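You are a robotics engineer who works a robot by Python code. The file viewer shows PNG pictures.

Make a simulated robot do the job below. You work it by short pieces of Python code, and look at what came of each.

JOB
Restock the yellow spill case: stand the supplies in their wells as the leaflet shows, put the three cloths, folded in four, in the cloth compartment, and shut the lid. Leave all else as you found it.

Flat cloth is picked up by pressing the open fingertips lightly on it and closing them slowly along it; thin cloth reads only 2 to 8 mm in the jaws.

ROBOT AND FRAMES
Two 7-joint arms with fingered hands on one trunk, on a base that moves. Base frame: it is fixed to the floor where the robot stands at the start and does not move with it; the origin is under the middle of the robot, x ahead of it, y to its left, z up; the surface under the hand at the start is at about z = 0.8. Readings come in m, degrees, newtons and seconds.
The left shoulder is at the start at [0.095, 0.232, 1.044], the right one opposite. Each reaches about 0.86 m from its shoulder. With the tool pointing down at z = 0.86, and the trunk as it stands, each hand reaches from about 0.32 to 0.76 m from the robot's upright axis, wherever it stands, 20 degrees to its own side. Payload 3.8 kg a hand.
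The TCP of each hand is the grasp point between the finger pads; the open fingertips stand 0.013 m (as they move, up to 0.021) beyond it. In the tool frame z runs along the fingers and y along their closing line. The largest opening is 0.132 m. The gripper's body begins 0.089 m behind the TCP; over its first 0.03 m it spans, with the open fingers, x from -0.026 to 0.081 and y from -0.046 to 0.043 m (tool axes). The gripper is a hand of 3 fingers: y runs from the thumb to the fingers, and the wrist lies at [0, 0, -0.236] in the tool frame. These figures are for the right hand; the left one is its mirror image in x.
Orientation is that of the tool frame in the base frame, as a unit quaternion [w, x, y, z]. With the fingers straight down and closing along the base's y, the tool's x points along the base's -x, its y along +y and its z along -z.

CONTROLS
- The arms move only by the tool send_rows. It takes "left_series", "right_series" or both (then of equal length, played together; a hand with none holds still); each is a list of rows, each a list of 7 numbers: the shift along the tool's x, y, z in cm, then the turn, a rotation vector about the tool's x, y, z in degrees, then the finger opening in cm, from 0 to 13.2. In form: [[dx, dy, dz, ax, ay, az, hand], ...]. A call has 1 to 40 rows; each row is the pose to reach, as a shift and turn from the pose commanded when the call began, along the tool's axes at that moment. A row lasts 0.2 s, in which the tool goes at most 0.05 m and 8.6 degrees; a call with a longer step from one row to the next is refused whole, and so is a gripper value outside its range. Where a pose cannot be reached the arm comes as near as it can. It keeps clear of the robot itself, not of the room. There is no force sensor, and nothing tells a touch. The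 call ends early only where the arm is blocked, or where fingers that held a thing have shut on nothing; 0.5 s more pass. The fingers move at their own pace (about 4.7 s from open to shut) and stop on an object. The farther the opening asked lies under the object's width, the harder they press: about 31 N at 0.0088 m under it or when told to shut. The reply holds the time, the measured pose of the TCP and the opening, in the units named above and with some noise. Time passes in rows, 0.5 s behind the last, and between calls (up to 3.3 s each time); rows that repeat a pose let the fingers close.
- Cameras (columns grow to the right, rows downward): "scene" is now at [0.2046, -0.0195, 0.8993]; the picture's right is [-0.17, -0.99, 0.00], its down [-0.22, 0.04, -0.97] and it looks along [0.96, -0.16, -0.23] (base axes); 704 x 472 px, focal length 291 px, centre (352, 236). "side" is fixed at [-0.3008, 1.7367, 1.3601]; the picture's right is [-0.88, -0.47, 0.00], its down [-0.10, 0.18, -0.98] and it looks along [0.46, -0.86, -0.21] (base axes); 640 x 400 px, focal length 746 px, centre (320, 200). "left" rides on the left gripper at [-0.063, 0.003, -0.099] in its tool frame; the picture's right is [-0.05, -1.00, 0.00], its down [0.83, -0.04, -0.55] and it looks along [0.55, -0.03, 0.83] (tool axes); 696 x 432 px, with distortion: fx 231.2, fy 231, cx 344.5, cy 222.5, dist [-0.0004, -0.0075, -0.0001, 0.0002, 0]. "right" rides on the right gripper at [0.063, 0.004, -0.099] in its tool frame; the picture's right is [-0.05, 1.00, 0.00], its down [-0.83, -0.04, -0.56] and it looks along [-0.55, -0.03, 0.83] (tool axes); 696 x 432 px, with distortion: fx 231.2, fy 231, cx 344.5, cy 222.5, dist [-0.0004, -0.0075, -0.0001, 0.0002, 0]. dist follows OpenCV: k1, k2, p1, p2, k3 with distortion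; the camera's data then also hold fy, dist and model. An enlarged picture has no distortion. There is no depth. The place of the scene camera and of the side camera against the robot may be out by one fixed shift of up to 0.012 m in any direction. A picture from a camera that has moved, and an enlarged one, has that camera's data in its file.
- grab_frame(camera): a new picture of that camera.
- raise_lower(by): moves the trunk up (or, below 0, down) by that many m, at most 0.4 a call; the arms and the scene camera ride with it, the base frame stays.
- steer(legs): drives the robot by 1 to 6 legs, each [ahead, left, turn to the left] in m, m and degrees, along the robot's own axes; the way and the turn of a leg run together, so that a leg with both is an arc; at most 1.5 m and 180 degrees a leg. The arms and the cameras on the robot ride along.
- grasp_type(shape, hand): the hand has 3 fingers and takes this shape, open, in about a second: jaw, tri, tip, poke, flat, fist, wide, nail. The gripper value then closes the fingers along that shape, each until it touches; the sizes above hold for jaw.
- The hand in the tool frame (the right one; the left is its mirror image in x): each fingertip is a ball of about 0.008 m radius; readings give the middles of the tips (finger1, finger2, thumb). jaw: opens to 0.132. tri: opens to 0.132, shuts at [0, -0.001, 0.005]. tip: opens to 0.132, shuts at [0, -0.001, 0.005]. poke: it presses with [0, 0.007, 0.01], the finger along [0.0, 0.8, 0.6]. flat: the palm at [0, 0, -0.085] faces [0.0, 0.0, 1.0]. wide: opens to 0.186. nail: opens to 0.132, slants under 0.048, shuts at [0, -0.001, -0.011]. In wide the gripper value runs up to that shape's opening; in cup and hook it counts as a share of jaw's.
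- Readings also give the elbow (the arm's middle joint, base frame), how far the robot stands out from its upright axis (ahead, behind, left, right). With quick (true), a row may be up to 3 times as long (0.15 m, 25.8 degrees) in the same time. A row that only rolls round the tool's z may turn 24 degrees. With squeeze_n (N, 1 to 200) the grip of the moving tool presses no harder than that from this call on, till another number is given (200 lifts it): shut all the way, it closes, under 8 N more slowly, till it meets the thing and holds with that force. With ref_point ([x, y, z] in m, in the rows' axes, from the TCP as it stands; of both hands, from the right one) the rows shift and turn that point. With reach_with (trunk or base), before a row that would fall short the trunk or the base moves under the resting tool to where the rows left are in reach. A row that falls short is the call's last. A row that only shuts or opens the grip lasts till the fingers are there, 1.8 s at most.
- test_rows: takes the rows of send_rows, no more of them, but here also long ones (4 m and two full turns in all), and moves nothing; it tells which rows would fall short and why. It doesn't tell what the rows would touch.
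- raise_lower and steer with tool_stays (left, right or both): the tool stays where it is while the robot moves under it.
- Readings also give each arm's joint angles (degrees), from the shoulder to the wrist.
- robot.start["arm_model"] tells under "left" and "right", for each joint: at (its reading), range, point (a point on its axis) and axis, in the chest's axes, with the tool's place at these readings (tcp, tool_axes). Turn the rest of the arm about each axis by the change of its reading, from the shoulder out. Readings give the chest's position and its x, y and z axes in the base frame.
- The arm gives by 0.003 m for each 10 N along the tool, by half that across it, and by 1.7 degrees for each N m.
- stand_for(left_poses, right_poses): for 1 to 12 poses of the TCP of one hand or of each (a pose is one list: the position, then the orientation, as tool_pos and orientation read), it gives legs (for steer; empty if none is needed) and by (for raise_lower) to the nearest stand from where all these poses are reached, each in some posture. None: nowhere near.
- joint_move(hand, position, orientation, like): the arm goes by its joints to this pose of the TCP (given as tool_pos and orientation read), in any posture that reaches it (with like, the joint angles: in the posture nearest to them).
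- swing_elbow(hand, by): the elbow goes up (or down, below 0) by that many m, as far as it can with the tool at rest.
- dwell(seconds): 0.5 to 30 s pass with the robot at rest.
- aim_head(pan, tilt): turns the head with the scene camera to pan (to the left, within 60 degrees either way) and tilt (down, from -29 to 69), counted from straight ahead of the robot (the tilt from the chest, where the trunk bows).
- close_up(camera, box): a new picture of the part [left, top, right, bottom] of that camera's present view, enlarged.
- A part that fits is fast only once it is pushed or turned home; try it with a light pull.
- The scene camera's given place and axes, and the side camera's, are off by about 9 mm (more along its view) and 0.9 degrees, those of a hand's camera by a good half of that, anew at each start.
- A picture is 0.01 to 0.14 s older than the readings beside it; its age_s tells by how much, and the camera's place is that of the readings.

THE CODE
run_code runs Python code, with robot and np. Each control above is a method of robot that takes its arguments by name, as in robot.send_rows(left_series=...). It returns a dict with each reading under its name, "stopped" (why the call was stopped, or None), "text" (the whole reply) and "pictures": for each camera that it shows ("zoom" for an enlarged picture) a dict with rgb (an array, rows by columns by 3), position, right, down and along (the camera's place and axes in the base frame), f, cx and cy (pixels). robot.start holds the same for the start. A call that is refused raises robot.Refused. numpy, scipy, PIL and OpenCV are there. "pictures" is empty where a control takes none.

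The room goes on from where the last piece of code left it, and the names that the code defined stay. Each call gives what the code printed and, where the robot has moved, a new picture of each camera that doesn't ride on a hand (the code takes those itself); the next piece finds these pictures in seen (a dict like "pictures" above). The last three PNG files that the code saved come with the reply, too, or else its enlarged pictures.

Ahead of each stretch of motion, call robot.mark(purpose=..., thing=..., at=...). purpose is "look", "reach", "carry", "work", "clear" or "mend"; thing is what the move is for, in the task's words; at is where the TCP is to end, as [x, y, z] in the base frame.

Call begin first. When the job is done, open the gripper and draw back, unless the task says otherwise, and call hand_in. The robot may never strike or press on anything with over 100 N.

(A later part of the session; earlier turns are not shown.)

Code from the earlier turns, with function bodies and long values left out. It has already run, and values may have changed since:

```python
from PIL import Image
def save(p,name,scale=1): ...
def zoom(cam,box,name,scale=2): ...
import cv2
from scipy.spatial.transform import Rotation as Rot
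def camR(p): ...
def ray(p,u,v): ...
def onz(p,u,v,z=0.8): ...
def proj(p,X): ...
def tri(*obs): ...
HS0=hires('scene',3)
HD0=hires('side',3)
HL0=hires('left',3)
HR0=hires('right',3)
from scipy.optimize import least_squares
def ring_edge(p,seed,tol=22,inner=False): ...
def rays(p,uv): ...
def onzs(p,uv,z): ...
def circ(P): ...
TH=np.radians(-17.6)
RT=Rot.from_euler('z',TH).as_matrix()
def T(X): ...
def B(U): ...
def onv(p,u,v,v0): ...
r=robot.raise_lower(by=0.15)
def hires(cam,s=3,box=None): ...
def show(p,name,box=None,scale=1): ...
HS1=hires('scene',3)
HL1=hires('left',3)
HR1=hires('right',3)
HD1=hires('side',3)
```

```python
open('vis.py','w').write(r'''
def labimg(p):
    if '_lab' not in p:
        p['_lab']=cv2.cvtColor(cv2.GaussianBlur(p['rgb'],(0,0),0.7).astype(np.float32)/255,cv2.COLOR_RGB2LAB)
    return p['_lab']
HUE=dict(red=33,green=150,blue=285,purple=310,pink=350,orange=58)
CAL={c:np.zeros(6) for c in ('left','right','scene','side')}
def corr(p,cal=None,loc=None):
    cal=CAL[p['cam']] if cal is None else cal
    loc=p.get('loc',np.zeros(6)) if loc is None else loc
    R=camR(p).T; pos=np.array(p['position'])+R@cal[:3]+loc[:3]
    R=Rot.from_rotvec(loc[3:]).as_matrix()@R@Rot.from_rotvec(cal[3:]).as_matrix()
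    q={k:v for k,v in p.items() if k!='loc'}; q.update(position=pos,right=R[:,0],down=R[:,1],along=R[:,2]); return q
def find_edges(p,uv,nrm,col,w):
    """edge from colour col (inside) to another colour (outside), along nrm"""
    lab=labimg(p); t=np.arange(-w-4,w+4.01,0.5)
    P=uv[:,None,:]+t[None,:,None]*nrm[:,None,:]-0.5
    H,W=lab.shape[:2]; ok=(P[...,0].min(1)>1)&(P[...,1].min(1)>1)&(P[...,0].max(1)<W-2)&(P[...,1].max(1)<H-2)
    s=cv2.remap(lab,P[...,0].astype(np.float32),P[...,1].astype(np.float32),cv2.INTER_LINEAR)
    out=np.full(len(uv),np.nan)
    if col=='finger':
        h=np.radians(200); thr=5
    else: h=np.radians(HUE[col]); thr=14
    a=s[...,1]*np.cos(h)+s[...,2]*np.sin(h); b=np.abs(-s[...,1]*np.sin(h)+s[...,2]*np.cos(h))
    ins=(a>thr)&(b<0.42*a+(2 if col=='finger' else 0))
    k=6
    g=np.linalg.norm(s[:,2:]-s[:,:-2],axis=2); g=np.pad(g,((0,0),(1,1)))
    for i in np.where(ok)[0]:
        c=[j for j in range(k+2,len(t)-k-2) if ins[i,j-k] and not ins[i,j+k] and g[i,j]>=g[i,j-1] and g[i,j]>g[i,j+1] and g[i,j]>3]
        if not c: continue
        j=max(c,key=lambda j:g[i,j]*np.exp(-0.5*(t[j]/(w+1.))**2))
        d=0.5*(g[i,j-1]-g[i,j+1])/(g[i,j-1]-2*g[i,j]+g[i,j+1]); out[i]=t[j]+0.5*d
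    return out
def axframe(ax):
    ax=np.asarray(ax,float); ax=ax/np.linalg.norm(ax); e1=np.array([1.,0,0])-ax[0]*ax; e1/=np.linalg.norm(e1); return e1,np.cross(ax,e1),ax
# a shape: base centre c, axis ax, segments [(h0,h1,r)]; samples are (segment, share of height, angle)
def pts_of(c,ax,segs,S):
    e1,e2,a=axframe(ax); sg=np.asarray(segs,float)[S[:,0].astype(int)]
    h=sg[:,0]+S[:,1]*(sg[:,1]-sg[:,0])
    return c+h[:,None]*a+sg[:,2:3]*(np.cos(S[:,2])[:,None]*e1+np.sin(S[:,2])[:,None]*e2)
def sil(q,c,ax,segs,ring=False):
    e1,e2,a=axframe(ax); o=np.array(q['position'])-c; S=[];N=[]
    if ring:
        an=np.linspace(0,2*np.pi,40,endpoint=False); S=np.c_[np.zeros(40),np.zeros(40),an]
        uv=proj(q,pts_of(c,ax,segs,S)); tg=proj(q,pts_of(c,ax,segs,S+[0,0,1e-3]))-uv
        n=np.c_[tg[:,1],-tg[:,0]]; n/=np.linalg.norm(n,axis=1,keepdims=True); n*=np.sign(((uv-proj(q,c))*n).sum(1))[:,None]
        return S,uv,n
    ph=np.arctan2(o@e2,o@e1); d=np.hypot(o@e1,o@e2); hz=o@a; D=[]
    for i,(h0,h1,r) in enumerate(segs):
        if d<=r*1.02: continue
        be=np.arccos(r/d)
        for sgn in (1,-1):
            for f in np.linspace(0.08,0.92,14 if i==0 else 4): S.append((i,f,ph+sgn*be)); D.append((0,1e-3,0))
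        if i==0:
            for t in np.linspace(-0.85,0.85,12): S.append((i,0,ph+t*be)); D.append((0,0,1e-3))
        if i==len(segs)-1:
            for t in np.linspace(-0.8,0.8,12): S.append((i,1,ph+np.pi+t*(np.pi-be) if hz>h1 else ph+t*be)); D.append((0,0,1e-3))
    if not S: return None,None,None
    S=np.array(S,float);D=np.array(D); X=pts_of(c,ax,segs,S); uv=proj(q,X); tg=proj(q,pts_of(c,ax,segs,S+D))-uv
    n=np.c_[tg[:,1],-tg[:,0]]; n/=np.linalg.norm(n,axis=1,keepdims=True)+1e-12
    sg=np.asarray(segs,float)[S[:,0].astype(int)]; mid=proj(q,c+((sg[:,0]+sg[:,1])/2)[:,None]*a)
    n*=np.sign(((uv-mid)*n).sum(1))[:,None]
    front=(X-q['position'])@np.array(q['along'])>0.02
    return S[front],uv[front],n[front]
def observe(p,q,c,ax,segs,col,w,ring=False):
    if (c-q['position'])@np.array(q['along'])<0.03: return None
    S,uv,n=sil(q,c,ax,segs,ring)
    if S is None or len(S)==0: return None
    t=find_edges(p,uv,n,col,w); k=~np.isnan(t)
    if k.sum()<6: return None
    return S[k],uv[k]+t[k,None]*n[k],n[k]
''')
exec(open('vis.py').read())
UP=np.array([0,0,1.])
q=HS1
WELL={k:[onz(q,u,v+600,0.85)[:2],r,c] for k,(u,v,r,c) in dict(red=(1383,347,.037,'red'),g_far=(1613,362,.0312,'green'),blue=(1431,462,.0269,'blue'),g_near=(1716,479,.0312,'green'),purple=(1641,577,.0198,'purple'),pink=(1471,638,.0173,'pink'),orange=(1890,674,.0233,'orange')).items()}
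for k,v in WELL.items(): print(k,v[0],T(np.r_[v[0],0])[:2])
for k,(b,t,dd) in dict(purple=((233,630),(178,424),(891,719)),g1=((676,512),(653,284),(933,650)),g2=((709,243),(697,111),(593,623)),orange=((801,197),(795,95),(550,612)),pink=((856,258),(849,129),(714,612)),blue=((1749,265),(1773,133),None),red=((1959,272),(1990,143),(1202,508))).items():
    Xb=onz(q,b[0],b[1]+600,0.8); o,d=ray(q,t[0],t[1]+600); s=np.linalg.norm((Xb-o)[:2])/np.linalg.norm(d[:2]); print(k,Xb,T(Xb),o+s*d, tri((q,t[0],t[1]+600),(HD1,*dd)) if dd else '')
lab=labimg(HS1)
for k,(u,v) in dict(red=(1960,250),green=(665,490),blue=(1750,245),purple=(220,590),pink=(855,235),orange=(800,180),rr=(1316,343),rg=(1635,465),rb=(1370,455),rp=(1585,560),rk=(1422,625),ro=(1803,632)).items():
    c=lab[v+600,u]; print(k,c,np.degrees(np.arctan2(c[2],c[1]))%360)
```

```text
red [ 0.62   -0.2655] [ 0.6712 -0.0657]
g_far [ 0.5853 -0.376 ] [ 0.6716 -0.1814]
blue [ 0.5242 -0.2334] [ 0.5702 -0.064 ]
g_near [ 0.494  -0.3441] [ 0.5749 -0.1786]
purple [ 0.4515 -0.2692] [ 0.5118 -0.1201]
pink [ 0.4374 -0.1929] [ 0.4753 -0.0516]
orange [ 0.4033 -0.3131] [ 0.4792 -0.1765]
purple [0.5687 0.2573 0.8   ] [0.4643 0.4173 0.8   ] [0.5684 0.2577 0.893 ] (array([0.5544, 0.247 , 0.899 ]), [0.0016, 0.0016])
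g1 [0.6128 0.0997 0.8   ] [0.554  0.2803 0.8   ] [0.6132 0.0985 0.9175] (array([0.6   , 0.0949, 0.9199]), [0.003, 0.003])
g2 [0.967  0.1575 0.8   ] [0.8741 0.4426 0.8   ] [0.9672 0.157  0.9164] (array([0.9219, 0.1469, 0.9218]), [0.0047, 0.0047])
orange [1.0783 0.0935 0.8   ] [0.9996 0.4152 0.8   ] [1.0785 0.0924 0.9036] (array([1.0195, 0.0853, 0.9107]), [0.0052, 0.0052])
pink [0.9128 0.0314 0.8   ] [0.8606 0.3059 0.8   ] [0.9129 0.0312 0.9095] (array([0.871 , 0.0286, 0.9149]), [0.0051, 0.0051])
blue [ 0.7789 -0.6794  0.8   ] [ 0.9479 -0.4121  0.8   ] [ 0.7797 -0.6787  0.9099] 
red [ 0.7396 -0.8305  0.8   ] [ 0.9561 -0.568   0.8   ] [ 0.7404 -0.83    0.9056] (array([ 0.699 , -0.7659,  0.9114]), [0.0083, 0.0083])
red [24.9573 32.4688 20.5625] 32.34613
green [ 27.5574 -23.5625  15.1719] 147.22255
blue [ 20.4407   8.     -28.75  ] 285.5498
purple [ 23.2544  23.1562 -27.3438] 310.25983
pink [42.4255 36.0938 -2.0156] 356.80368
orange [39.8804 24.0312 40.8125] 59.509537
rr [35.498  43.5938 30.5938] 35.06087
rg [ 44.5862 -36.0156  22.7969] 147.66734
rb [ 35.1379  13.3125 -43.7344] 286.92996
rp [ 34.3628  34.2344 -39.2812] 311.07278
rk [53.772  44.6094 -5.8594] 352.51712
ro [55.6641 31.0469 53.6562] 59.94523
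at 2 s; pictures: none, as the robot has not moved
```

```python
open('ba.py','w').write(r'''
def obj_model(k,o):
    if o['kind']=='ring': return np.r_[o['x'][:2],G['zf']],[(0,0,o['x'][2])]
    x=o['x']; d=DIM[o['dim']]   # d: r body, r cap, height ; shoulder share fixed
    hs=SH[o['dim']]*d[2]
    return np.r_[x[:2],G['zt']],[(0,hs,d[0]),(hs,d[2],d[1])]
def ba(pics,obs,pobs=(),verbose=True):
    keys=[('cal',c) for c in CAL]+[('loc',i) for i in range(len(pics))]+[('o',k) for k in OBJ]+[('d',k) for k in DIM]+[('p',k) for k in PTS]
    def get(k):
        return {'cal':lambda:CAL[k[1]],'loc':lambda:pics[k[1]].setdefault('loc',np.zeros(6)),'o':lambda:OBJ[k[1]]['x'],'d':lambda:DIM[k[1]],'p':lambda:PTS[k[1]]}[k[0]]()
    x0=np.concatenate([get(k) for k in keys]+[[G['zf'],G['zt']]])
    def put(x):
        i=0
        for k in keys:
            a=get(k); a[:]=x[i:i+len(a)]; i+=len(a)
        G['zf'],G['zt']=x[-2:]
    def res(x,detail=False):
        put(x); Q=[corr(p) for p in pics]; out=[]
        for i,k,S,uv,n in obs:
            c,segs=obj_model(k,OBJ[k]); e=((proj(Q[i],pts_of(c,UP,segs,S))-uv)*n).sum(1)
            out.append(e/1.0)
        for i,k,u,v,s in pobs: out.append((proj(Q[i],PTS[k])[0]-[u,v])/s)
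        if detail: return out
        for c in CAL:
            s=(0.003,np.radians(0.33)) if c in('left','right') else (0.007,np.radians(0.6))
            out.append(np.r_[CAL[c][:3]/s[0],CAL[c][3:]/s[1]]*3)
        for p in pics:
            s={'side':(1e-5,1e-5),'scene':(0.001,0.001)}.get(p['cam'],(0.002,0.003))
            out.append(np.r_[p['loc'][:3]/s[0],p['loc'][3:]/s[1]]*3)
        out.append((x-x0)/0.2)
        return np.concatenate(out)
    s=least_squares(res,x0,loss='soft_l1',f_scale=2.0,x_scale=0.003,max_nfev=12); put(s.x)
    if verbose:
        d=res(s.x,True); print('rms',np.sqrt(np.mean(np.concatenate(d)**2)),'med',np.median(np.abs(np.concatenate(d))))
def collect(pics,w):
    obs=[]
    for i,p in enumerate(pics):
        q=corr(p)
        for k,o in OBJ.items():
            if k in p.get('skip',()): continue
            c,segs=obj_model(k,o); r=observe(p,q,c,UP,segs,o['col'],w,o['kind']=='ring')
            if r is not None: obs.append((i,k)+r)
    return obs
def report():
    print(G)
    for c in CAL: print(c,CAL[c][:3]*1000,np.degrees(CAL[c][3:]))
    for k,o in OBJ.items(): print(k,o['x'],T(np.r_[o['x'][:2],0])[:2])
    print(DIM)
    for k in PTS: print(k,PTS[k],T(PTS[k]))
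''')
exec(open('ba.py').read())
G=dict(zf=0.85,zt=0.8)
OBJ={};DIM={};PTS={}
pics=[HS0,HD0,HL0,HR0,HS1,HL1,HR1]
man={'w_red':[(3,1124,571),(4,1383,947),(5,1816,70),(6,1162,482)],'w_g_far':[(3,911,519),(4,1613,962),(5,1966,184),(6,978,432),(1,1171,626)],
'w_blue':[(2,1716,350),(3,1216,382),(4,1431,1062),(5,1652,292),(6,1230,310)],'w_g_near':[(3,960,314),(4,1716,1079),(5,1802,360),(6,1020,252),(1,1237,641)],
'w_purple':[(2,1675,500),(3,1154,178),(4,1641,1177),(5,1645,426),(6,1168,146),(1,1250,659)],'w_pink':[(2,1527,517),(3,1376,117),(4,1471,1238),(5,1519,441),(6,1334,102)],'w_orange':[(2,1688,579),(4,1890,1274),(5,1672,502)],
'purple':[(4,178,1024),(1,891,719),(2,582,156),(5,750,141)],'g1':[(4,653,884),(1,933,650),(6,1884,488),(5,1102,28)],'g2':[(4,697,711),(1,593,623),(0,226*3,155*3)],'orange':[(4,795,695),(1,550,612),(0,260*3,161*3)],
'pink':[(4,849,729),(1,714,612),(0,278*3,158*3)],'blue':[(4,1773,733),(0,598*3,155*3)],'red':[(4,1990,743),(1,1202,508),(3,188,819),(6,330,708)],
'cFL':[(1,1084,718),(2,1052,449),(4,602,1222),(5,1098,370),(6,1936,152),(0,178*3,199*3)],'cFR':[(1,1389,637),(2,1686,697),(5,1678,612)],'cBR':[(1,1166,594),(3,780,619),(4,1672,882),(6,866,521)],'cBL':[(1,855,657),(4,908,841)],
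'tFR':[(2,1888,827),(5,1946,777)],'lidTL':[(1,810,333),(4,304*3,112*3)],'lidTR':[(4,571*3,102*3),(6,604,1165)]}
pobs=[(i,k,u,v,1.5) for k,l in man.items() for i,u,v in l]
for k,l in man.items(): PTS[k]=tri(*[(pics[i],u,v) for i,u,v in l])[0]
ba(pics,[],pobs); report()
```

```text
rms 0.9822630390007906 med 0.3693300383694501
{'zf': np.float64(0.85), 'zt': np.float64(0.8)}
left [-0.0333  3.0099  1.0211] [-0.2965 -0.3241  0.7508]
right [0.0114 5.2246 1.9701] [-0.259   0.267   0.0426]
scene [-0.8458 -0.5488 -1.4421] [-0.6628  0.2246  0.2336]
side [ 1.2853  1.0236 -0.4443] [ 0.1369  0.0558 -0.0033]
{}
w_red [ 0.6007 -0.2547  0.8545] [ 0.6496 -0.0611  0.8545]
w_g_far [ 0.5646 -0.3602  0.8552] [ 0.6471 -0.1727  0.8552]
w_blue [ 0.5094 -0.2245  0.8547] [ 0.5534 -0.06    0.8547]
w_g_near [ 0.4788 -0.3312  0.855 ] [ 0.5565 -0.171   0.855 ]
w_purple [ 0.4393 -0.2597  0.8545] [ 0.4973 -0.1147  0.8545]
w_pink [ 0.4267 -0.1862  0.8544] [ 0.4631 -0.0485  0.8544]
w_orange [ 0.393  -0.3027  0.8545] [ 0.4662 -0.1697  0.8545]
purple [0.5519 0.2463 0.9   ] [0.4516 0.4017 0.9   ]
g1 [0.5944 0.0943 0.9212] [0.5381 0.2697 0.9212]
g2 [0.9187 0.1446 0.9214] [0.832  0.4156 0.9214]
orange [1.0159 0.0835 0.9096] [0.943  0.3868 0.9096]
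pink [0.8671 0.0273 0.9144] [0.8182 0.2882 0.9144]
blue [ 0.7245 -0.6196  0.9178] [ 0.8779 -0.3715  0.9178]
red [ 0.6994 -0.7766  0.9091] [ 0.9015 -0.5288  0.9091]
cFL [0.4589 0.079  0.8742] [0.4135 0.2141 0.8742]
cFR [ 0.324  -0.33    0.8766] [ 0.4087 -0.2166  0.8766]
cBR [ 0.6058 -0.4294  0.8743] [ 0.7072 -0.2261  0.8743]
cBL [ 0.7374 -0.0133  0.8757] [0.7069 0.2103 0.8757]
tFR [ 0.1257 -0.7555  0.8114] [ 0.3483 -0.6821  0.8114]
lidTL [ 0.7915 -0.029   1.1756] [0.7632 0.2117 1.1756]
lidTR [ 0.6572 -0.4464  1.1799] [ 0.7615 -0.2268  1.1799]
at 2 s; pictures: none, as the robot has not moved
```

```python
G.update(zf=0.8546,zt=0.806)
for k,(xy,r,c) in WELL.items(): OBJ['w_'+k]=dict(kind='ring',col=c,x=np.r_[PTS.pop('w_'+k)[:2],r*0.985])
SH=dict(purple=0.78,green=0.81,orange=0.78,pink=0.78,blue=0.8,red=0.78)
for k,dm,rb,rc in (('purple','purple',.012,.012),('g1','green',.0225,.014),('g2','green',.0225,.014),('orange','orange',.015,.0145),('pink','pink',.009,.0085),('blue','blue',.019,.019),('red','red',.029,.028)):
    X=PTS.pop(k); OBJ[k]=dict(kind='cyl',col=dm,dim=dm,x=X[:2].copy()); DIM[dm]=np.array([rb,rc,X[2]-G['zt']])
pobs=[o for o in pobs if o[1] in PTS]; pobs=[o[:4]+(3.0,) for o in pobs]
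HS0['skip']=[k for k in OBJ if k.startswith('w_')]+['g2']; HD0['skip']=['blue','w_red','w_blue','w_pink','w_orange']
for w in (7,4,3):
    obs=collect(pics,w); ba(pics,obs,pobs)
report(); print([ (i,k,len(S)) for i,k,S,_,_ in obs])
for p in pics: print(p['cam'],p['loc'][:3]*1000,np.degrees(p['loc'][3:]))
def overlay(p,extra=()):
    q=corr(p); im=p['rgb'].copy()
    for c,ax,segs,ring in [(*obj_model(k,o)[:1],UP,obj_model(k,o)[1],o['kind']=='ring') for k,o in OBJ.items()]+list(extra):
        if (c-q['position'])@q['along']<0.03: continue
        S,uv,n=sil(q,c,ax,segs,ring)
        if S is None: continue
        for u,v in uv:
            if abs(u)<1e4 and abs(v)<1e4: cv2.circle(im,(int(u),int(v)),1,(255,255,0),-1)
    return im
show(overlay(HS1),'a.png',(100,650,2112,1400),0.75)
```

```text
rms 0.7698256748830397 med 0.22934062972664748
rms 0.4820300949253927 med 0.23001641464542616
rms 0.4200884911116746 med 0.23641299393313053
{'zf': np.float64(0.8547529067412555), 'zt': np.float64(0.810583013487312)}
left [1.4189 4.5428 1.3818] [-0.1587 -0.5022  0.484 ]
right [1.4391 3.9233 5.7831] [0.1155 0.3761 0.1276]
scene [-0.0648  0.1839 -0.8291] [-0.7657  0.0447  0.4078]
side [ 1.2102 -2.6878 -2.8892] [ 0.0015  0.0427 -0.046 ]
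w_red [ 0.5989 -0.2531  0.0366] [ 0.6474 -0.0602]
w_g_far [ 0.564  -0.3576  0.0306] [ 0.6457 -0.1703]
w_blue [ 0.5087 -0.2231  0.0266] [ 0.5523 -0.0588]
w_g_near [ 0.4786 -0.329   0.0305] [ 0.5556 -0.1689]
w_purple [ 0.439  -0.2578  0.0196] [ 0.4964 -0.113 ]
w_pink [ 0.4264 -0.1851  0.0171] [ 0.4624 -0.0475]
w_orange [ 0.3931 -0.3006  0.0231] [ 0.4656 -0.1676]
purple [0.5512 0.2467] [0.4508 0.4018]
g1 [0.5963 0.0952] [0.5396 0.2711]
g2 [0.9188 0.1465] [0.8315 0.4175]
orange [1.0166 0.0847] [0.9434 0.3882]
pink [0.8672 0.0283] [0.818  0.2892]
blue [ 0.7285 -0.6222] [ 0.8825 -0.3728]
red [ 0.6932 -0.762 ] [ 0.8912 -0.5167]
{'purple': array([0.0119, 0.0114, 0.0897]), 'green': array([0.0227, 0.0141, 0.1097]), 'orange': array([0.0151, 0.0148, 0.0975]), 'pink': array([0.0093, 0.0091, 0.1026]), 'blue': array([0.0189, 0.0189, 0.1031]), 'red': array([0.0287, 0.028 , 0.0982])}
cFL [0.4584 0.0789 0.8735] [0.413  0.2138 0.8735]
cFR [ 0.3247 -0.3297  0.8752] [ 0.4092 -0.2161  0.8752]
cBR [ 0.6024 -0.425   0.874 ] [ 0.7027 -0.2229  0.874 ]
cBL [ 0.7377 -0.0125  0.8746] [0.7069 0.2112 0.8746]
tFR [ 0.128  -0.7557  0.8063] [ 0.3505 -0.6817  0.8063]
lidTL [ 0.7926 -0.0291  1.1746] [0.7643 0.2119 1.1746]
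lidTR [ 0.6514 -0.4402  1.1756] [ 0.754  -0.2227  1.1756]
[(0, 'purple', 46), (0, 'g1', 21), (0, 'orange', 35), (0, 'pink', 21), (0, 'blue', 22), (0, 'red', 23), (1, 'w_g_far', 16), (1, 'w_g_near', 22), (1, 'w_purple', 40), (1, 'purple', 48), (1, 'g1', 46), (1, 'g2', 46), (1, 'orange', 48), (1, 'pink', 48), (1, 'red', 48), (2, 'w_red', 19), (2, 'w_blue', 40), (2, 'w_g_near', 36), (2, 'w_purple', 40), (2, 'w_pink', 40), (2, 'w_orange', 40), (2, 'purple', 42), (2, 'g1', 14), (3, 'w_red', 40), (3, 'w_g_far', 40), (3, 'w_blue', 40), (3, 'w_g_near', 40), (3, 'w_purple', 40), (3, 'w_pink', 40), (3, 'w_orange', 9), (3, 'red', 48), (4, 'w_red', 40), (4, 'w_g_far', 40), (4, 'w_blue', 40), (4, 'w_g_near', 40), (4, 'w_purple', 40), (4, 'w_pink', 40), (4, 'w_orange', 40), (4, 'purple', 47), (4, 'g1', 31), (4, 'g2', 47), (4, 'orange', 48), (4, 'pink', 48), (4, 'blue', 48), (4, 'red', 47), (5, 'w_red', 32), (5, 'w_g_far', 40), (5, 'w_blue', 40), (5, 'w_g_near', 40), (5, 'w_purple', 40), (5, 'w_pink', 40), (5, 'w_orange', 40), (5, 'purple', 38), (5, 'g1', 33), (6, 'w_red', 40), (6, 'w_g_far', 40), (6, 'w_blue', 40), (6, 'w_g_near', 40), (6, 'w_purple', 40), (6, 'w_pink', 40), (6, 'w_orange', 23), (6, 'purple', 26), (6, 'g1', 29), (6, 'blue', 25), (6, 'red', 38)]
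scene [ 0.0769 -0.0708 -0.2174] [ 0.0075  0.0198 -0.0054]
side [-0.  0.  0.] [-0.  0. -0.]
left [-0.7302 -0.2461  0.6366] [-0.0109 -0.0129 -0.0323]
right [ 0.4928 -0.2703  0.7905] [-0.0008 -0.0056 -0.0617]
scene [-0.0936  0.075   0.2177] [-0.0045 -0.016   0.0044]
left [-0.293  -0.3412 -0.5981] [ 0.0251  0.0531 -0.0486]
right [ 0.8028  0.8685 -1.3182] [0.0731 0.0312 0.0674]
at 2 s; pictures: a.png
```

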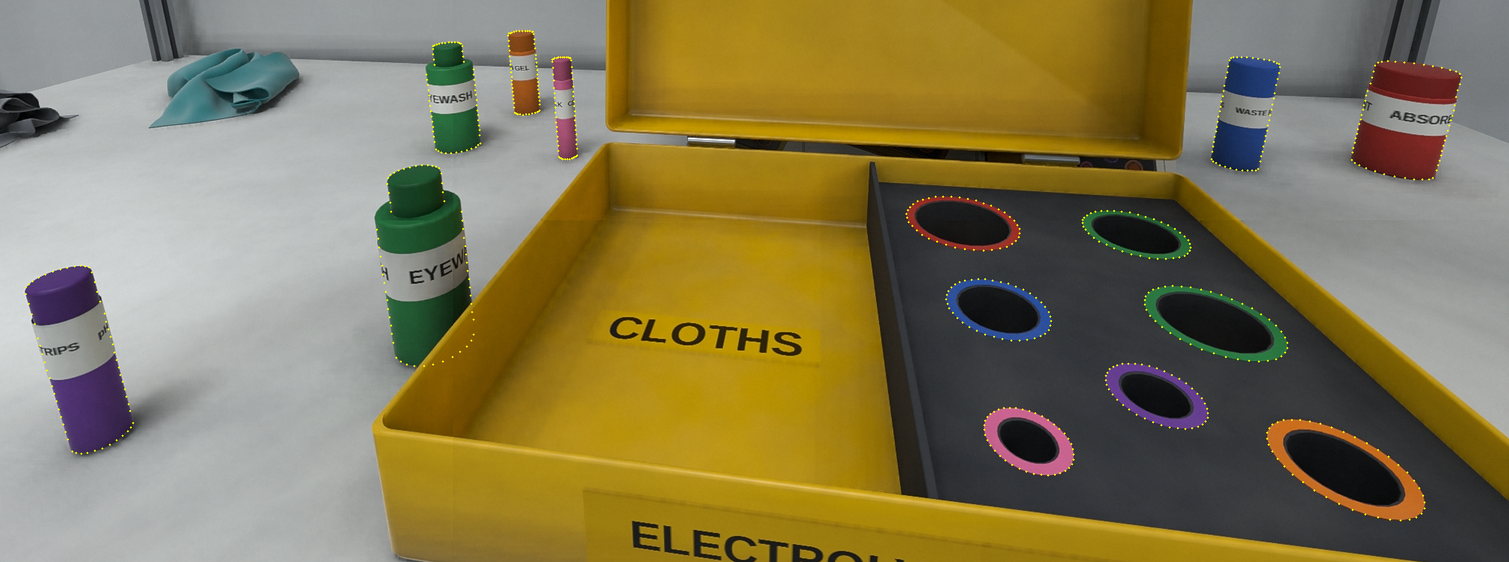

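```python
def qR(q): return Rot.from_quat([q[1],q[2],q[3],q[0]]).as_matrix()
def Rq(R): q=Rot.from_matrix(R).as_quat(); return [float(q[3]),float(q[0]),float(q[1]),float(q[2])]
def pose(r,h): return np.array(r[h+'_tool_pos']),qR(r[h+'_orientation'])
def draw_tips(p,r,h,im=None,rad=0.008,loc=False):
    q=corr(p,loc=np.zeros(6)); P,R=pose(r,h); im=p['rgb'].copy() if im is None else im
    for t in r[h+'_fingertips']:
        c=P+R@t; d=c-q['position']; e1,e2,a=axframe(d); an=np.linspace(0,2*np.pi,40)
        for u,v in proj(q,c+rad*(np.cos(an)[:,None]*e1+np.sin(an)[:,None]*e2)): cv2.circle(im,(int(u),int(v)),1,(255,255,0),-1)
    return im
r1=r
a=draw_tips(HL1,r,'left')[450:850,350:1750]; b=draw_tips(HR1,r,'right')[450:850,350:1750]
show(np.vstack([a,b]),'a.png')
for h,p in (('left',HL1),('right',HR1)):
    P,R=pose(r,h); print(R.T@(p['position']-P), (camR(p)@R))
```

```text
Traceback (most recent call last):
  File "code13", line 12, in <module>
    a=draw_tips(HL1,r,'left')[450:850,350:1750]; b=draw_tips(HR1,r,'right')[450:850,350:1750]
      ~~~~~~~~~^^^^^^^^^^^^^^
  File "code13", line 6, in draw_tips
    q=corr(p,loc=np.zeros(6)); P,R=pose(r,h); im=p['rgb'].copy() if im is None else im
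                                   ~~~~^^^^^
  File "code13", line 4, in pose
    def pose(r,h): return np.array(r[h+'_tool_pos']),qR(r[h+'_orientation'])
                                   ~^^^^^^^^^^^^^^^
TypeError: 'float' object is not subscriptable
at 2 s; pictures: none, as the robot has not moved
```

```python
g=robot.grab_frame(camera='left'); print(g.keys())
s0=robot.start
a=draw_tips(HL0,s0,'left')[430:830,350:1550]; b=draw_tips(HR0,s0,'right')[430:830,350:1550]
show(np.vstack([a,b]),'a.png')
for h,p in (('left',HL0),('right',HR0)):
    P,R=pose(s0,h); print(R.T@(p['position']-P), (camR(p)@R))
t=robot.test_rows(left_series=[[0,0,1,0,0,0,13.2]]); print(t)
```

```text
dict_keys(['stopped', 'text', 'taken', 'pictures'])
[-0.0629  0.0028 -0.0989] [[-0.0529 -0.9986  0.0016]
 [ 0.8307 -0.0449 -0.555 ]
 [ 0.5543 -0.0281  0.8319]]
[ 0.0626  0.0035 -0.099 ] [[-0.0496  0.9988 -0.0015]
 [-0.8303 -0.0421 -0.5557]
 [-0.5552 -0.0263  0.8313]]
{'stopped': None, 'text': 'every row is in reach\nleft fingertips at the last pose, as now bent (base frame): [[0.485, 0.193, 1.171], [0.461, 0.193, 1.171], [0.474, 0.044, 1.173]]', 'every row is in reach': '', 'left fingertips at the last pose, as now bent (base frame)': [[0.485, 0.193, 1.171], [0.461, 0.193, 1.171], [0.474, 0.044, 1.173]], 'pictures': {}}
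at 2 s; pictures: scene, side, a.png
```

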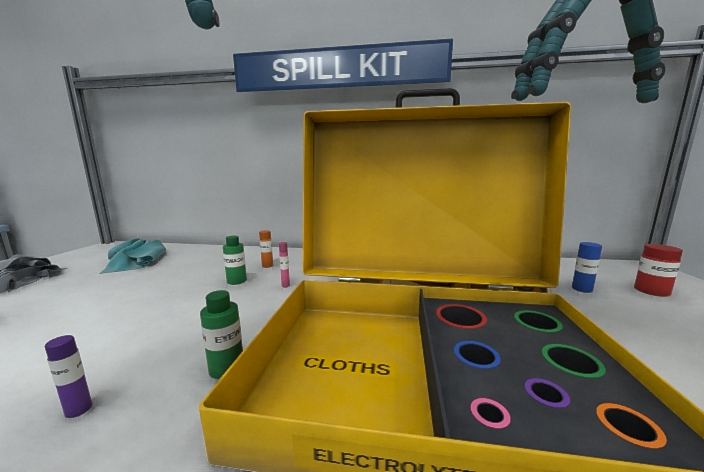

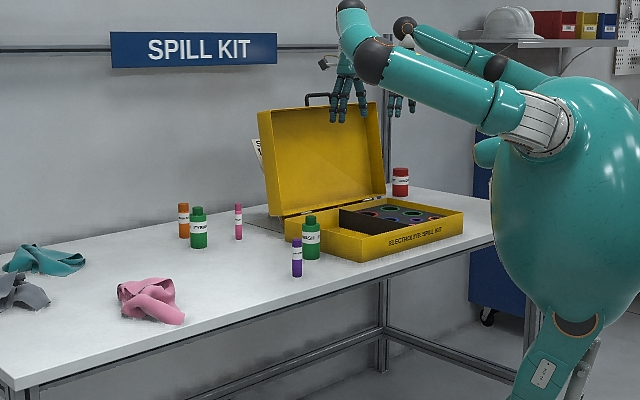

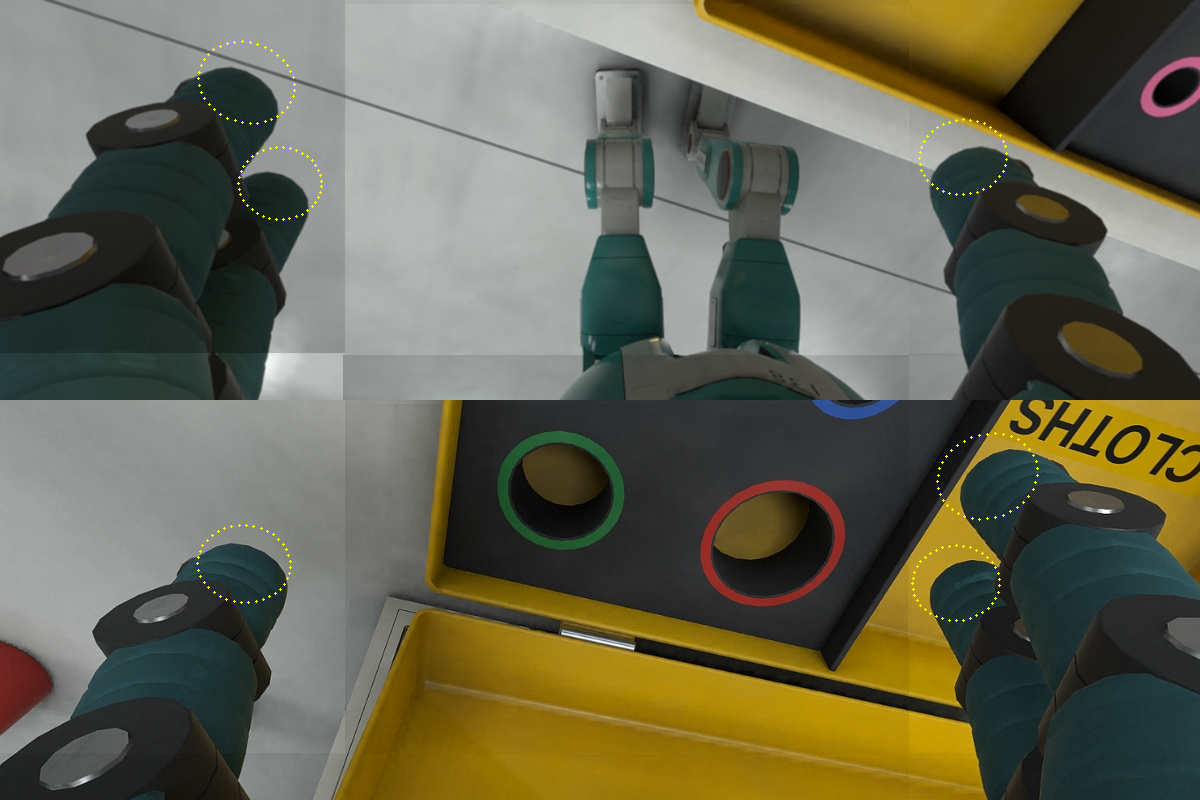

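```python
CAMT={'left':(np.array([-0.0629,0.0028,-0.0989]),None),'right':(np.array([0.0626,0.0035,-0.099]),None)}
for h,p in (('left',HL0),('right',HR0)):
    P,R=pose(s0,h); CAMT[h]=(R.T@(p['position']-P),camR(p)@R)
def toolcam(p):
    """the picture with its camera given in the tool frame"""
    t,M=CAMT[p['cam']]; q=dict(p); q.update(position=t,right=M[0],down=M[1],along=M[2],loc=np.zeros(6)); return q
def tip_edges(p,tips,w=30):
    q=corr(toolcam(p),cal=np.zeros(6)); lab=labimg(p); out=[]
    for j,c in enumerate(tips):
        c=np.array(c); d=c-q['position']; d/=np.linalg.norm(d); f=np.array([0,-np.sign(c[1])*0.1,1.]); f-=(f@d)*d; f/=np.linalg.norm(f); g=np.cross(d,f)
        if g[1]*c[1]>0: g=-g
        an=np.radians(np.linspace(-10,85,14)); E=np.cos(an)[:,None]*f+np.sin(an)[:,None]*g
        uv=proj(q,c+0.008*E); n=uv-proj(q,c); n/=np.linalg.norm(n,axis=1,keepdims=True)
        t=np.arange(-w,w*0.5,0.5); Pp=uv[:,None]+t[None,:,None]*n[:,None]-0.5
        s=cv2.remap(lab,Pp[...,0].astype(np.float32),Pp[...,1].astype(np.float32),cv2.INTER_LINEAR)
        gr=np.linalg.norm(s[:,2:]-s[:,:-2],axis=2); k=gr.argmax(1)+1
        ok=(gr.max(1)>4)&(s[np.arange(len(k)),np.maximum(k-8,0),1]<-4)
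        out.append((j,(uv+t[k][:,None]*n)[ok]))
    return out
TE={'left':tip_edges(HL1,s0['left_fingertips']),'right':tip_edges(HR1,s0['right_fingertips'])}
ims=[]
for h,p in (('left',HL1),('right',HR1)):
    im=p['rgb'].copy(); q=corr(toolcam(p),cal=np.zeros(6))
    for (j,e),c in zip(TE[h],s0[h+'_fingertips']):
        for u,v in e: cv2.circle(im,(int(u),int(v)),2,(255,0,0),-1)
        d=np.array(c)-q['position']; e1,e2,a=axframe(d); an=np.linspace(0,2*np.pi,40)
        for u,v in proj(q,np.array(c)+0.008*(np.cos(an)[:,None]*e1+np.sin(an)[:,None]*e2)): cv2.circle(im,(int(u),int(v)),1,(255,255,0),-1)
        D=rays(q,e); print(h,j,len(e),np.linalg.norm(np.cross(D,d),axis=1)*1000)
    ims.append(np.hstack([im[430:780,380:780],im[430:780,1320:1720]]))
show(np.vstack(ims),'a.png')
```

```text
left 0 14 [4.3903 4.2135 4.1266 3.9696 4.0355 4.019  4.0634 4.0227 4.1087 4.3203 4.3763 4.6347 4.8877 5.1395]
left 1 14 [4.6974 4.569  4.5327 4.4116 4.3723 4.4085 4.4343 4.4485 4.4508 4.6043 4.7482 4.9681 5.1016 5.5761]
left 2 14 [5.5599 5.4214 5.29   5.1626 5.1981 5.3077 5.2492 5.1835 5.3459 5.4996 5.6464 5.8689 6.1723 6.4805]
right 0 4 [4.6998 4.2815 4.0389 3.7333]
right 1 14 [5.5872 5.1844 4.967  4.8394 4.4633 4.2533 4.1997 4.1354 3.9784 3.9693 4.1095 4.1588 4.1999 4.3199]
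right 2 0 []
at 2 s; pictures: a.png
```

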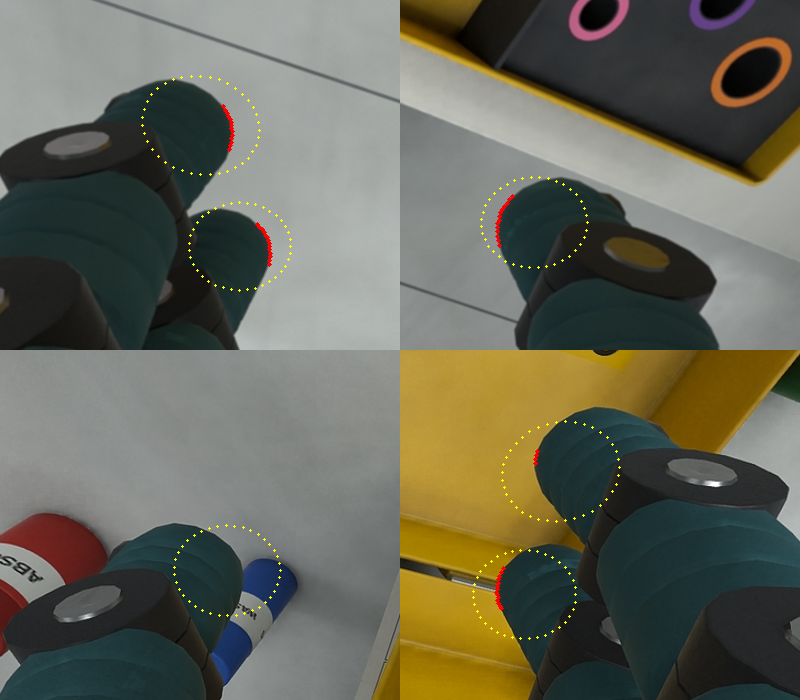

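```python
open('kin.py','w').write(r'''
AM=robot.start['arm_model']
def _rod(a,t):
    K=np.array([[0,-a[2],a[1]],[a[2],0,-a[0]],[-a[1],a[0],0]]); return np.eye(3)+np.sin(t)*K+(1-np.cos(t))*K@K
_M={h:dict(at=np.radians(AM[h]['at']),pt=np.array(AM[h]['point']),ax=np.array([np.array(a)/np.linalg.norm(a) for a in AM[h]['axis']]),tcp=np.array(AM[h]['tcp']),R=Rot.from_matrix(np.array(AM[h]['tool_axes']).T).as_matrix(),rng=np.radians(AM[h]['range'])) for h in ('left','right')}
def fk(h,q):
    m=_M[h]; R=np.eye(3); t=np.zeros(3); P=[];A=[]
    for i in range(7):
        P.append(R@m['pt'][i]+t); A.append(R@m['ax'][i]); Ri=_rod(m['ax'][i],q[i]-m['at'][i])
        t=R@(m['pt'][i]-Ri@m['pt'][i])+t; R=R@Ri
    return R@m['tcp']+t,R@m['R'],np.array(P),np.array(A)
def ik(h,q,P,R,n=40,center=0.0):
    m=_M[h]; q=q.copy(); lo,hi=m['rng'][:,0]+0.03,m['rng'][:,1]-0.03
    for it in range(n):
        p,r,Ps,A=fk(h,q); e=np.r_[P-p,0.25*Rot.from_matrix(R@r.T).as_rotvec()]
        if np.linalg.norm(e)<2e-4 and (center==0 or it>12): break
        J=np.r_[np.cross(A,p-Ps).T,0.25*A.T]; w=np.ones(7)
        for _ in range(2):
            Jw=J*w; Ji=Jw.T@np.linalg.inv(Jw@Jw.T+1e-5*np.eye(6)); dq=w*(Ji@e)
            if center and it<=12:
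                x=(q-(lo+hi)/2)/((hi-lo)/2); z=-center*x**5; dq+=w*(z-Ji@(Jw@z))
            bad=((q>=hi-1e-6)&(dq>0))|((q<=lo+1e-6)&(dq<0))
            if not bad.any(): break
            w[bad]=0
        s=np.abs(dq).max(); q=np.clip(q+dq*min(1,0.3/max(s,1e-9)),lo,hi)
    p,r,Ps,A=fk(h,q); return q,np.linalg.norm(np.r_[P-p,0.25*Rot.from_matrix(R@r.T).as_rotvec()]),Ps
def Rz(d): return Rot.from_euler('z',d,degrees=True).as_matrix()
def ori(h,az,tilt=0,roll=0):
    """bench frame: fingers lean by tilt toward azimuth az; roll 0 has the hand camera on the upper (az) side"""
    R0=np.diag([-1.,1,-1]) if h=='left' else np.diag([1.,-1,-1])
    return Rz(az)@Rot.from_euler('y',-tilt,degrees=True).as_matrix()@R0@Rz(roll)
def lean(h,cam_az,az=0,tilt=0):
    """bench frame: camera on the side cam_az, then the fingers lean by tilt toward az"""
    return Rot.from_rotvec(np.radians(tilt)*(Rz(az)@[0,-1,0])).as_matrix()@ori(h,cam_az)
def chest_of(stand,hgt=None):
    """stand=(u,v,heading) in the bench frame"""
    x,y,hd=ST['robot x, y, heading']; Rb=Rz(hd); c=Rb.T@(np.array(ST['chest position'])-[x,y,0]); Rc=Rb.T@np.array(ST['chest axes']).T
    if hgt is not None:
        s=hgt/0.15; c=np.array([-0.009,0,1.18])+s*np.array([-0.063,0,0.153]); Rc=Rot.from_euler('y',8.3-22.5*s,degrees=True).as_matrix()
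    Rs=Rz(stand[2]); return np.array([stand[0],stand[1],0])+Rs@c,Rs@Rc
def stand_now():
    x,y,hd=ST['robot x, y, heading']; u=T([x,y,0]); return (u[0],u[1],hd-np.degrees(TH))
def sim(h,poses,stand=None,q=None,hgt=None,quiet=False):
    c,Rc=chest_of(stand or stand_now(),hgt); q=np.radians(ST[h+'_joint angles']) if q is None else q
    p0,r0,_,_=fk(h,q); p0=c+Rc@p0; r0=Rc@r0; worst=0
    for P,R in poses:
        P=np.array(P,float); rv=Rot.from_matrix(R@r0.T).as_rotvec(); n=int(max(np.linalg.norm(P-p0)/0.05,np.linalg.norm(rv)/0.2))+1; w=0
        for s in np.linspace(0,1,n+1)[1:]:
            q,e,Ps=ik(h,q,Rc.T@(p0+s*(P-p0)-c),Rc.T@Rot.from_rotvec(s*rv).as_matrix()@r0,center=0.1); w=max(w,e)
        if not quiet: print(P,'err %.3f/%.3f'%(e,w),np.round(np.degrees(q)),'elbow',np.round(c+Rc@Ps[3],2))
        p0,r0=P,R; worst=max(worst,w)
    return q,worst
''')
exec(open('kin.py').read())
ST={'left_tool_pos':[0.4758,0.1188,1.1838],'left_orientation':[0.002,-0.004,1.0,-0.005],'left_joint angles':[111.2,50.5,-65.3,81.5,-72.1,108.0,-29.7],'right_tool_pos':[0.5135,-0.3303,1.1564],'right_orientation':[0,0.001,1,0],'right_joint angles':[96.2,67.3,-55.4,74.4,95.8,-113.8,-58.8],'robot x, y, heading':[-0.0029,0.0004,0.1],'chest position':[-0.0122,-0.0002,1.1801],'chest axes':[[0.9895,0,-0.1442],[0,1,0.0001],[0.1442,-0.0001,0.9895]],'left_opening':0.132,'right_opening':0.132}
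for h in ('left','right'):
    p,r_,_,_=fk(h,np.radians(ST[h+'_joint angles'])); Rc=np.array(ST['chest axes']).T; print(Rc@p+ST['chest position'],ST[h+'_tool_pos'])
show(HD1,'a.png',(1300,200,1920,1200),0.8)
q=corr(HD1,loc=np.zeros(6))
for uv in [(491,200),(491,215),(493,235),(497,255),(506,275),(520,295),(537,312),(530,350),(515,385)]:
    o,d=ray(q,uv[0]*3,uv[1]*3); s=-(o[:2]@d[:2])/(d[:2]@d[:2]); X=o+s*d; print(uv,X,np.hypot(*X[:2]))
standR=(0.19,-0.25,17.7)
print('right'); sim('right',[([0.80,-0.43,1.13],lean('right',-90,90,20)),([0.882,-0.373,0.97],lean('right',-90,0,10)),([0.882,-0.373,0.895],lean('right',-90,0,10)),([0.7,-0.35,1.0],lean('right',-90,20,10)),([0.552,-0.059,0.96],lean('right',-45,45,10)),([0.891,-0.517,0.89],lean('right',-90,0,10)),([0.647,-0.06,0.95],lean('right',-45,45,10))],standR)
standL=(0.2,0.2,-30)
print('left'); sim('left',[([0.54,0.271,0.9],lean('left',0,0,0)),([0.646,-0.17,0.95],lean('left',-30,-60,10)),([0.83,0.417,0.9],lean('left',0,0,0)),([0.555,-0.169,0.95],lean('left',-30,-60,0)),([0.943,0.388,0.89],lean('left',0,0,10)),([0.465,-0.168,0.95],lean('left',-60,-60,10)),([0.818,0.289,0.9],lean('left',60,0,0)),([0.462,-0.047,0.95],lean('left',0,0,0))],standL)
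```

```text
[0.4759 0.1191 1.1833] [0.4758, 0.1188, 1.1838]
[ 0.5133 -0.3307  1.1561] [0.5135, -0.3303, 1.1564]
(491, 200) [0.1457 0.0384 0.9989] 0.15064397423180026
(491, 215) [0.144  0.0379 0.9628] 0.14893287249017834
(493, 235) [0.1375 0.0356 0.9145] 0.14202452531133217
(497, 255) [0.1265 0.0318 0.8659] 0.13042774140152222
(506, 275) [0.1043 0.0248 0.8175] 0.10716900674622891
(520, 295) [0.0706 0.0153 0.77  ] 0.07226380865113297
(537, 312) [0.0303 0.0058 0.7311] 0.03090023931368196
(530, 350) [0.0406 0.0081 0.633 ] 0.04136879431087498
(515, 385) [0.0698 0.0151 0.538 ] 0.07138885485844408
right
[ 0.8  -0.43  1.13] err 0.000/0.000 [  94.   79.  -66.   74.  115.  -93. -143.] elbow [ 0.55 -0.65  1.27]
[ 0.882 -0.373  0.97 ] err 0.000/0.000 [  90.   58.  -77.   65.   89.  -80. -136.] elbow [ 0.6  -0.56  1.22]
[ 0.882 -0.373  0.895] err 0.000/0.000 [  83.   55.  -78.   63.   86.  -73. -135.] elbow [ 0.61 -0.55  1.18]
[ 0.7  -0.35  1.  ] err 0.000/0.000 [  91.   77.  -76.  115.   91.  -79. -104.] elbow [ 0.56 -0.64  1.26]
[ 0.552 -0.059  0.96 ] err 0.000/0.000 [ 105.   28.  -84.  101.   88.  -75. -112.] elbow [ 0.6  -0.37  1.25]
[ 0.891 -0.517  0.89 ] err 0.000/0.000 [  76.   68.  -76.   62.   91.  -69. -152.] elbow [ 0.58 -0.62  1.18]
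[ 0.647 -0.06   0.95 ] err 0.000/0.000 [ 100.   29.  -82.   85.   88.  -76. -130.] elbow [ 0.61 -0.39  1.22]
left
[0.54  0.271 0.9  ] err 0.014/0.014 [ 131.   65. -145.  142.  -96.   38.   26.] elbow [0.62 0.43 1.37]
[ 0.646 -0.17   0.95 ] err 0.000/0.000 [105.  12. -87.  48. -81.  73. -33.] elbow [0.58 0.16 1.22]
[0.83  0.417 0.9  ] err 0.000/0.000 [ 75.  91. -83.  88. -79.  70. -48.] elbow [0.6  0.58 1.23]
[ 0.555 -0.169  0.95 ] err 0.000/0.000 [109.   4. -88.  46. -74.  82. -27.] elbow [0.54 0.13 1.22]
[0.943 0.388 0.89 ] err 0.000/0.000 [ 77.  76. -83.  63. -83.  65. -55.] elbow [0.64 0.52 1.2 ]
[ 0.465 -0.168  0.95 ] err 0.000/0.000 [111.   8. -87.  75. -86.  72. -30.] elbow [0.55 0.14 1.24]
[0.818 0.289 0.9  ] err 0.000/0.000 [ 84.  77. -88.  89. -82.  72.  28.] elbow [0.64 0.52 1.23]
[ 0.462 -0.047  0.95 ] err 0.000/0.000 [109.  23. -88.  99. -80.  75.  36.] elbow [0.61 0.2  1.26]
at 2 s; pictures: a.png
```

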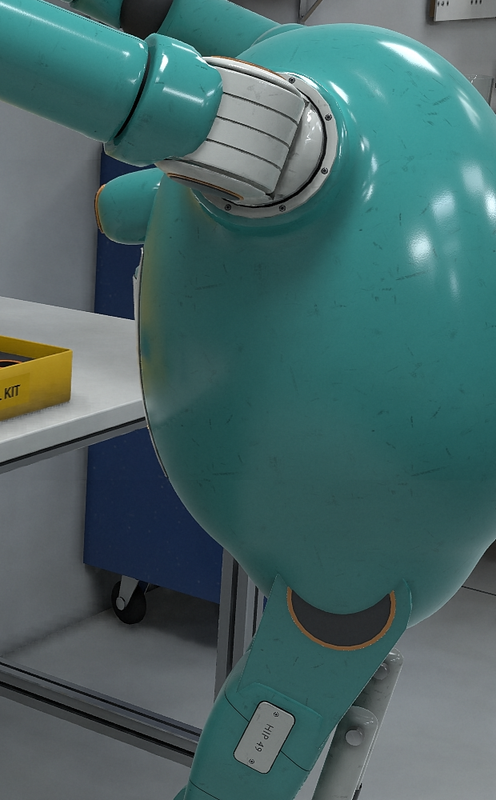

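```python
open('mot.py','w').write(r'''
from scipy.spatial.transform import Slerp
GRIP={'left':0.132,'right':0.132}
def upd(r):
    for k,v in r.items():
        if k not in('pictures',): ST[k]=v
    if r.get('stopped'): print('STOPPED:',r['stopped'])
    return r
def cur(h): return T(ST[h+'_tool_pos']),RT.T@qR(ST[h+'_orientation'])
def mark(purpose,thing,at): robot.mark(purpose=purpose,thing=thing,at=[round(float(x),4) for x in B(at)])
def W(P=None,R=None,g=None,v=0.04,w=7.5,n=None): return dict(P=P,R=R,g=g,v=v,w=w,n=n)
def traj(h,wps,smooth=1.6,start=None):
    P0,R0=start or cur(h); ts=[0.];Ps=[P0];Rs=[R0];gs=[]; g=GRIP[h]
    for w in wps:
        P=Ps[-1] if w['P'] is None else np.array(w['P'],float); R=Rs[-1] if w['R'] is None else w['R']; g=g if w['g'] is None else w['g']
        d=max(np.linalg.norm(P-Ps[-1])/w['v'],np.degrees(Rot.from_matrix(R@Rs[-1].T).magnitude())/w['w'],w['n'] or 0,1e-3)
        ts.append(ts[-1]+d);Ps.append(P);Rs.append(R);gs.append(g)
    return np.array(ts),np.array(Ps),Rot.from_matrix(np.array(Rs)),gs
def sample(tr,N,smooth,stretch=True):
    ts,Ps,Rs,gs=tr; sl=Slerp(ts,Rs); out=[]; k=min(1,(ts[-1]+smooth)/N) if stretch else 1
    for i in range(1,N+1):
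        t=i*k-smooth/2; tt=np.clip(t+np.linspace(-smooth/2,smooth/2,9),0,ts[-1])
        P=np.array([np.interp(tt,ts,Ps[:,j]).mean() for j in range(3)]); R=sl(tt).mean().as_matrix()
        out.append((P,R,gs[min(len(gs)-1,max(0,np.searchsorted(ts,t-1e-6)-1))]))
    return out
def torows(S,P0,R0): return [[float(x) for x in np.r_[100*R0.T@(P-P0),np.degrees(Rot.from_matrix(R0.T@R).as_rotvec()),100*g]] for P,R,g in S]
def move(left=None,right=None,test=False,smooth=1.5,stretch=True,start=None,**kw):
    trs={h:traj(h,w,start=(start or {}).get(h)) for h,w in (('left',left),('right',right)) if w}
    N=max(int(np.ceil(t[0][-1]+smooth-1e-6)) for t in trs.values()); S={h:sample(t,N,smooth,stretch) for h,t in trs.items()}
    base={h:(t[1][0],t[2][0].as_matrix()) for h,t in trs.items()}
    if test:
        idx=np.unique(np.round(np.linspace(0,N-1,min(N,40))).astype(int))
        r=robot.test_rows(**{h+'_series':torows([s[i] for i in idx],*base[h]) for h,s in S.items()},**{k:v for k,v in kw.items() if k=='quick'})
        txt=[l for l in r['text'].split('\n') if 'fingertips at' not in l]; ok=txt[0].startswith('every row')
        if test is True or not ok: print(N,'rows:',' | '.join(txt)[:900])
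        return ok
    n=int(np.ceil(N/40)); cuts=np.round(np.linspace(0,N,n+1)).astype(int)
    for a,b in zip(cuts[:-1],cuts[1:]):
        r=upd(robot.send_rows(**{h+'_series':torows(s[a:b],*base[h]) for h,s in S.items()},**kw))
        for h,s in S.items(): base[h]=s[b-1][:2]; GRIP[h]=s[b-1][2]
        if r.get('stopped'): break
    for h,s in S.items():
        P,R=cur(h); CMD[h]=base[h]
        print(h,N,'rows, at',P,'off mm',np.round(1000*(P-s[-1][0]),1),'deg %.1f'%np.degrees(Rot.from_matrix(R@s[-1][1].T).magnitude()),'open',ST[h+'_opening'],ST[h+'_joint angles'])
    return r
CMD={}
def go(left=None,right=None,**kw):
    if not move(left,right,test='quiet',**kw): raise RuntimeError('out of reach, not moved')
    r=move(left,right,**kw)
    if r.get('stopped'): raise RuntimeError('stopped')
    return r
def leg(a,b):
    """one leg from stand a to stand b (u,v,heading), as an arc"""
    d=(Rz(a[2]).T@[b[0]-a[0],b[1]-a[1],0])[:2]; t=np.radians(b[2]-a[2])
    if abs(t)>1e-4:
        V=np.array([[np.sin(t),-(1-np.cos(t))],[1-np.cos(t),np.sin(t)]])/t; d=np.linalg.solve(V,d)
    return [float(d[0]),float(d[1]),float(b[2]-a[2])]
''')
exec(open('mot.py').read())
standR=(0.16,-0.22,17.7)
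print('left'); sim('left',[([0.54,0.271,0.98],lean('left',0,0,0)),([0.54,0.271,0.9],lean('left',0,0,0)),([0.54,0.2,1.03],lean('left',0,0,0)),([0.646,-0.17,0.96],lean('left',-60,-20,10)),([0.451,0.402,0.885],lean('left',0,0,0)),([0.496,-0.113,0.93],lean('left',0,0,0))],standR)
print('right'); sim('right',[([0.80,-0.36,1.10],lean('right',-90,90,20)),([0.882,-0.373,0.97],lean('right',-90,0,15)),([0.882,-0.373,0.895],lean('right',-90,0,15))],standR)
mark('reach','supplies',[0.75,-0.38,1.156])
r=upd(robot.steer(legs=[leg(stand_now(),standR)])); print(r['text'])
r=upd(robot.aim_head(pan=-5,tilt=42)); print(stand_now(),cur('left')[0],cur('right')[0])
```

```text
left
[0.54  0.271 0.98 ] err 0.000/0.000 [ 96.  75. -90.  87. -76.  80. -78.] elbow [0.25 0.31 1.26]
[0.54  0.271 0.9  ] err 0.000/0.000 [ 87.  72. -90.  86. -81.  72. -77.] elbow [0.26 0.31 1.22]
[0.54 0.2  1.03] err 0.000/0.000 [102.  73. -86.  95. -75.  85. -66.] elbow [0.26 0.3  1.28]
[ 0.646 -0.17   0.96 ] err 0.000/0.000 [107.  22. -87.  79. -84.  71. -89.] elbow [0.43 0.08 1.25]
[0.451 0.402 0.885] err 0.000/0.000 [ 74.  85. -83.  80. -79.  70. -98.] elbow [0.18 0.33 1.22]
[ 0.496 -0.113  0.93 ] err 0.000/0.000 [102.  36. -88. 112. -86.  75. -12.] elbow [0.41 0.16 1.24]
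right
[ 0.8  -0.36  1.1 ] err 0.000/0.000 [  92.   71.  -65.   66.  112.  -91. -143.] elbow [ 0.55 -0.58  1.25]
[ 0.882 -0.373  0.97 ] err 0.000/0.000 [  88.   60.  -75.   63.   86.  -76. -140.] elbow [ 0.57 -0.54  1.21]
[ 0.882 -0.373  0.895] err 0.000/0.000 [  81.   56.  -76.   61.   83.  -68. -139.] elbow [ 0.57 -0.53  1.17]
clock: 5.5
left_tool_pos: [0.5603, -0.1421, 1.1869]
left_orientation: [0.005, -0.003, 1.0, -0.005]
left_opening: 0.1319
left_shape: jaw
left_fingertips: [[-0.0113, 0.074, 0.0054], [0.0127, 0.0744, 0.0055], [-0.001, -0.0745, 0.0047]]
left_joint angles: [111.4, 50.5, -65.3, 81.6, -72.0, 108.0, -29.6]
left_elbow: [0.395, 0.087, 1.3191]
right_tool_pos: [0.5979, -0.5909, 1.1596]
right_orientation: [0.0, 0.002, 1.0, -0.002]
right_opening: 0.1319
right_shape: jaw
right_fingertips: [[0.0119, 0.0737, 0.0052], [-0.0119, 0.0742, 0.0046], [0.0005, -0.0748, 0.005]]
right_joint angles: [96.5, 67.2, -55.5, 74.2, 95.8, -114.0, -58.8]
right_elbow: [0.351, -0.706, 1.272]
trunk travel left (down, up): [-0.477, 0.004]
robot x, y, heading: [0.0859, -0.2612, -0.0]
stands out: [0.56, 0.28, 0.42, 0.51]
chest position: [0.0729, -0.26, 1.1803]
chest axes: [[0.9899, -0.0015, -0.1417], [0.0014, 1.0, -0.0009], [0.1417, 0.0007, 0.9899]]
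head pan, tilt: [-9.6, 13.1]
(np.float64(0.16107436085050972), np.float64(-0.2233508680900967), np.float64(17.6)) [0.5779 0.0328 1.1867] [ 0.7495 -0.3836  1.1593]
at 7 s; pictures: scene, side
```

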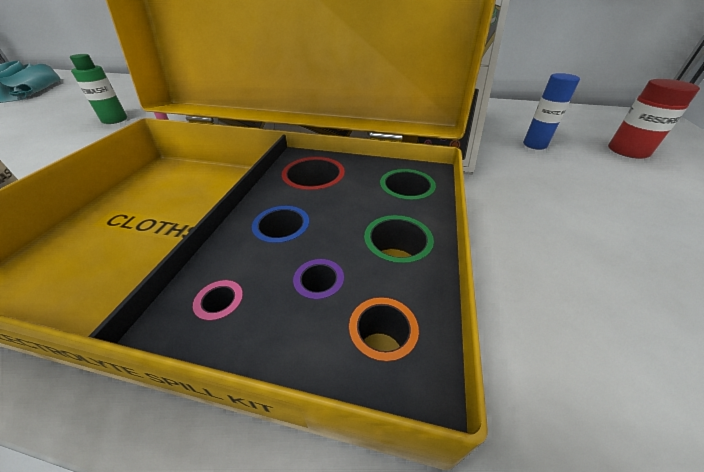

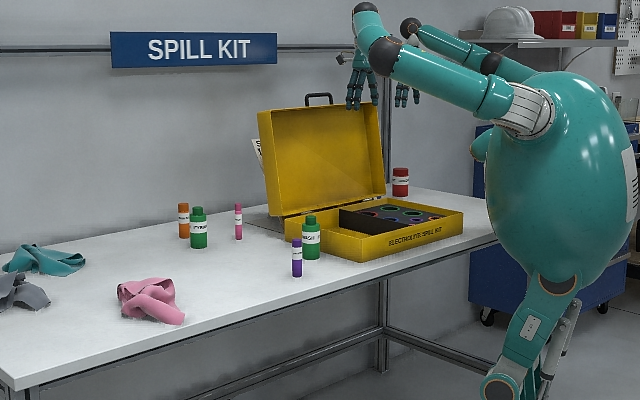

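```python
mark('reach','supplies (leaflet read on the way)',[0.83,-0.35,1.12])
go(left=[W([0.54,0.271,1.0],lean('left',0),0.08)],right=[W([0.83,-0.35,1.12],lean('right',-90,90,14))])
HR2=hires('right',3); HS2=hires('scene',3); HL2=hires('left',3)
show(HR2,'a.png',None,0.6)
```

```text
left 12 rows, at [0.5399 0.2717 1.    ] off mm [-0.1  0.7  0. ] deg 0.3 open 0.0796 [88.8, 74.2, -76.0, 84.9, -80.8, 87.7, -77.6]
right 12 rows, at [ 0.8296 -0.3497  1.1202] off mm [-0.4  0.3  0.2] deg 0.3 open 0.1319 [95.5, 57.5, -57.5, 48.5, 97.3, -101.6, -147.4]
at 10 s; pictures: scene, side, a.png
```

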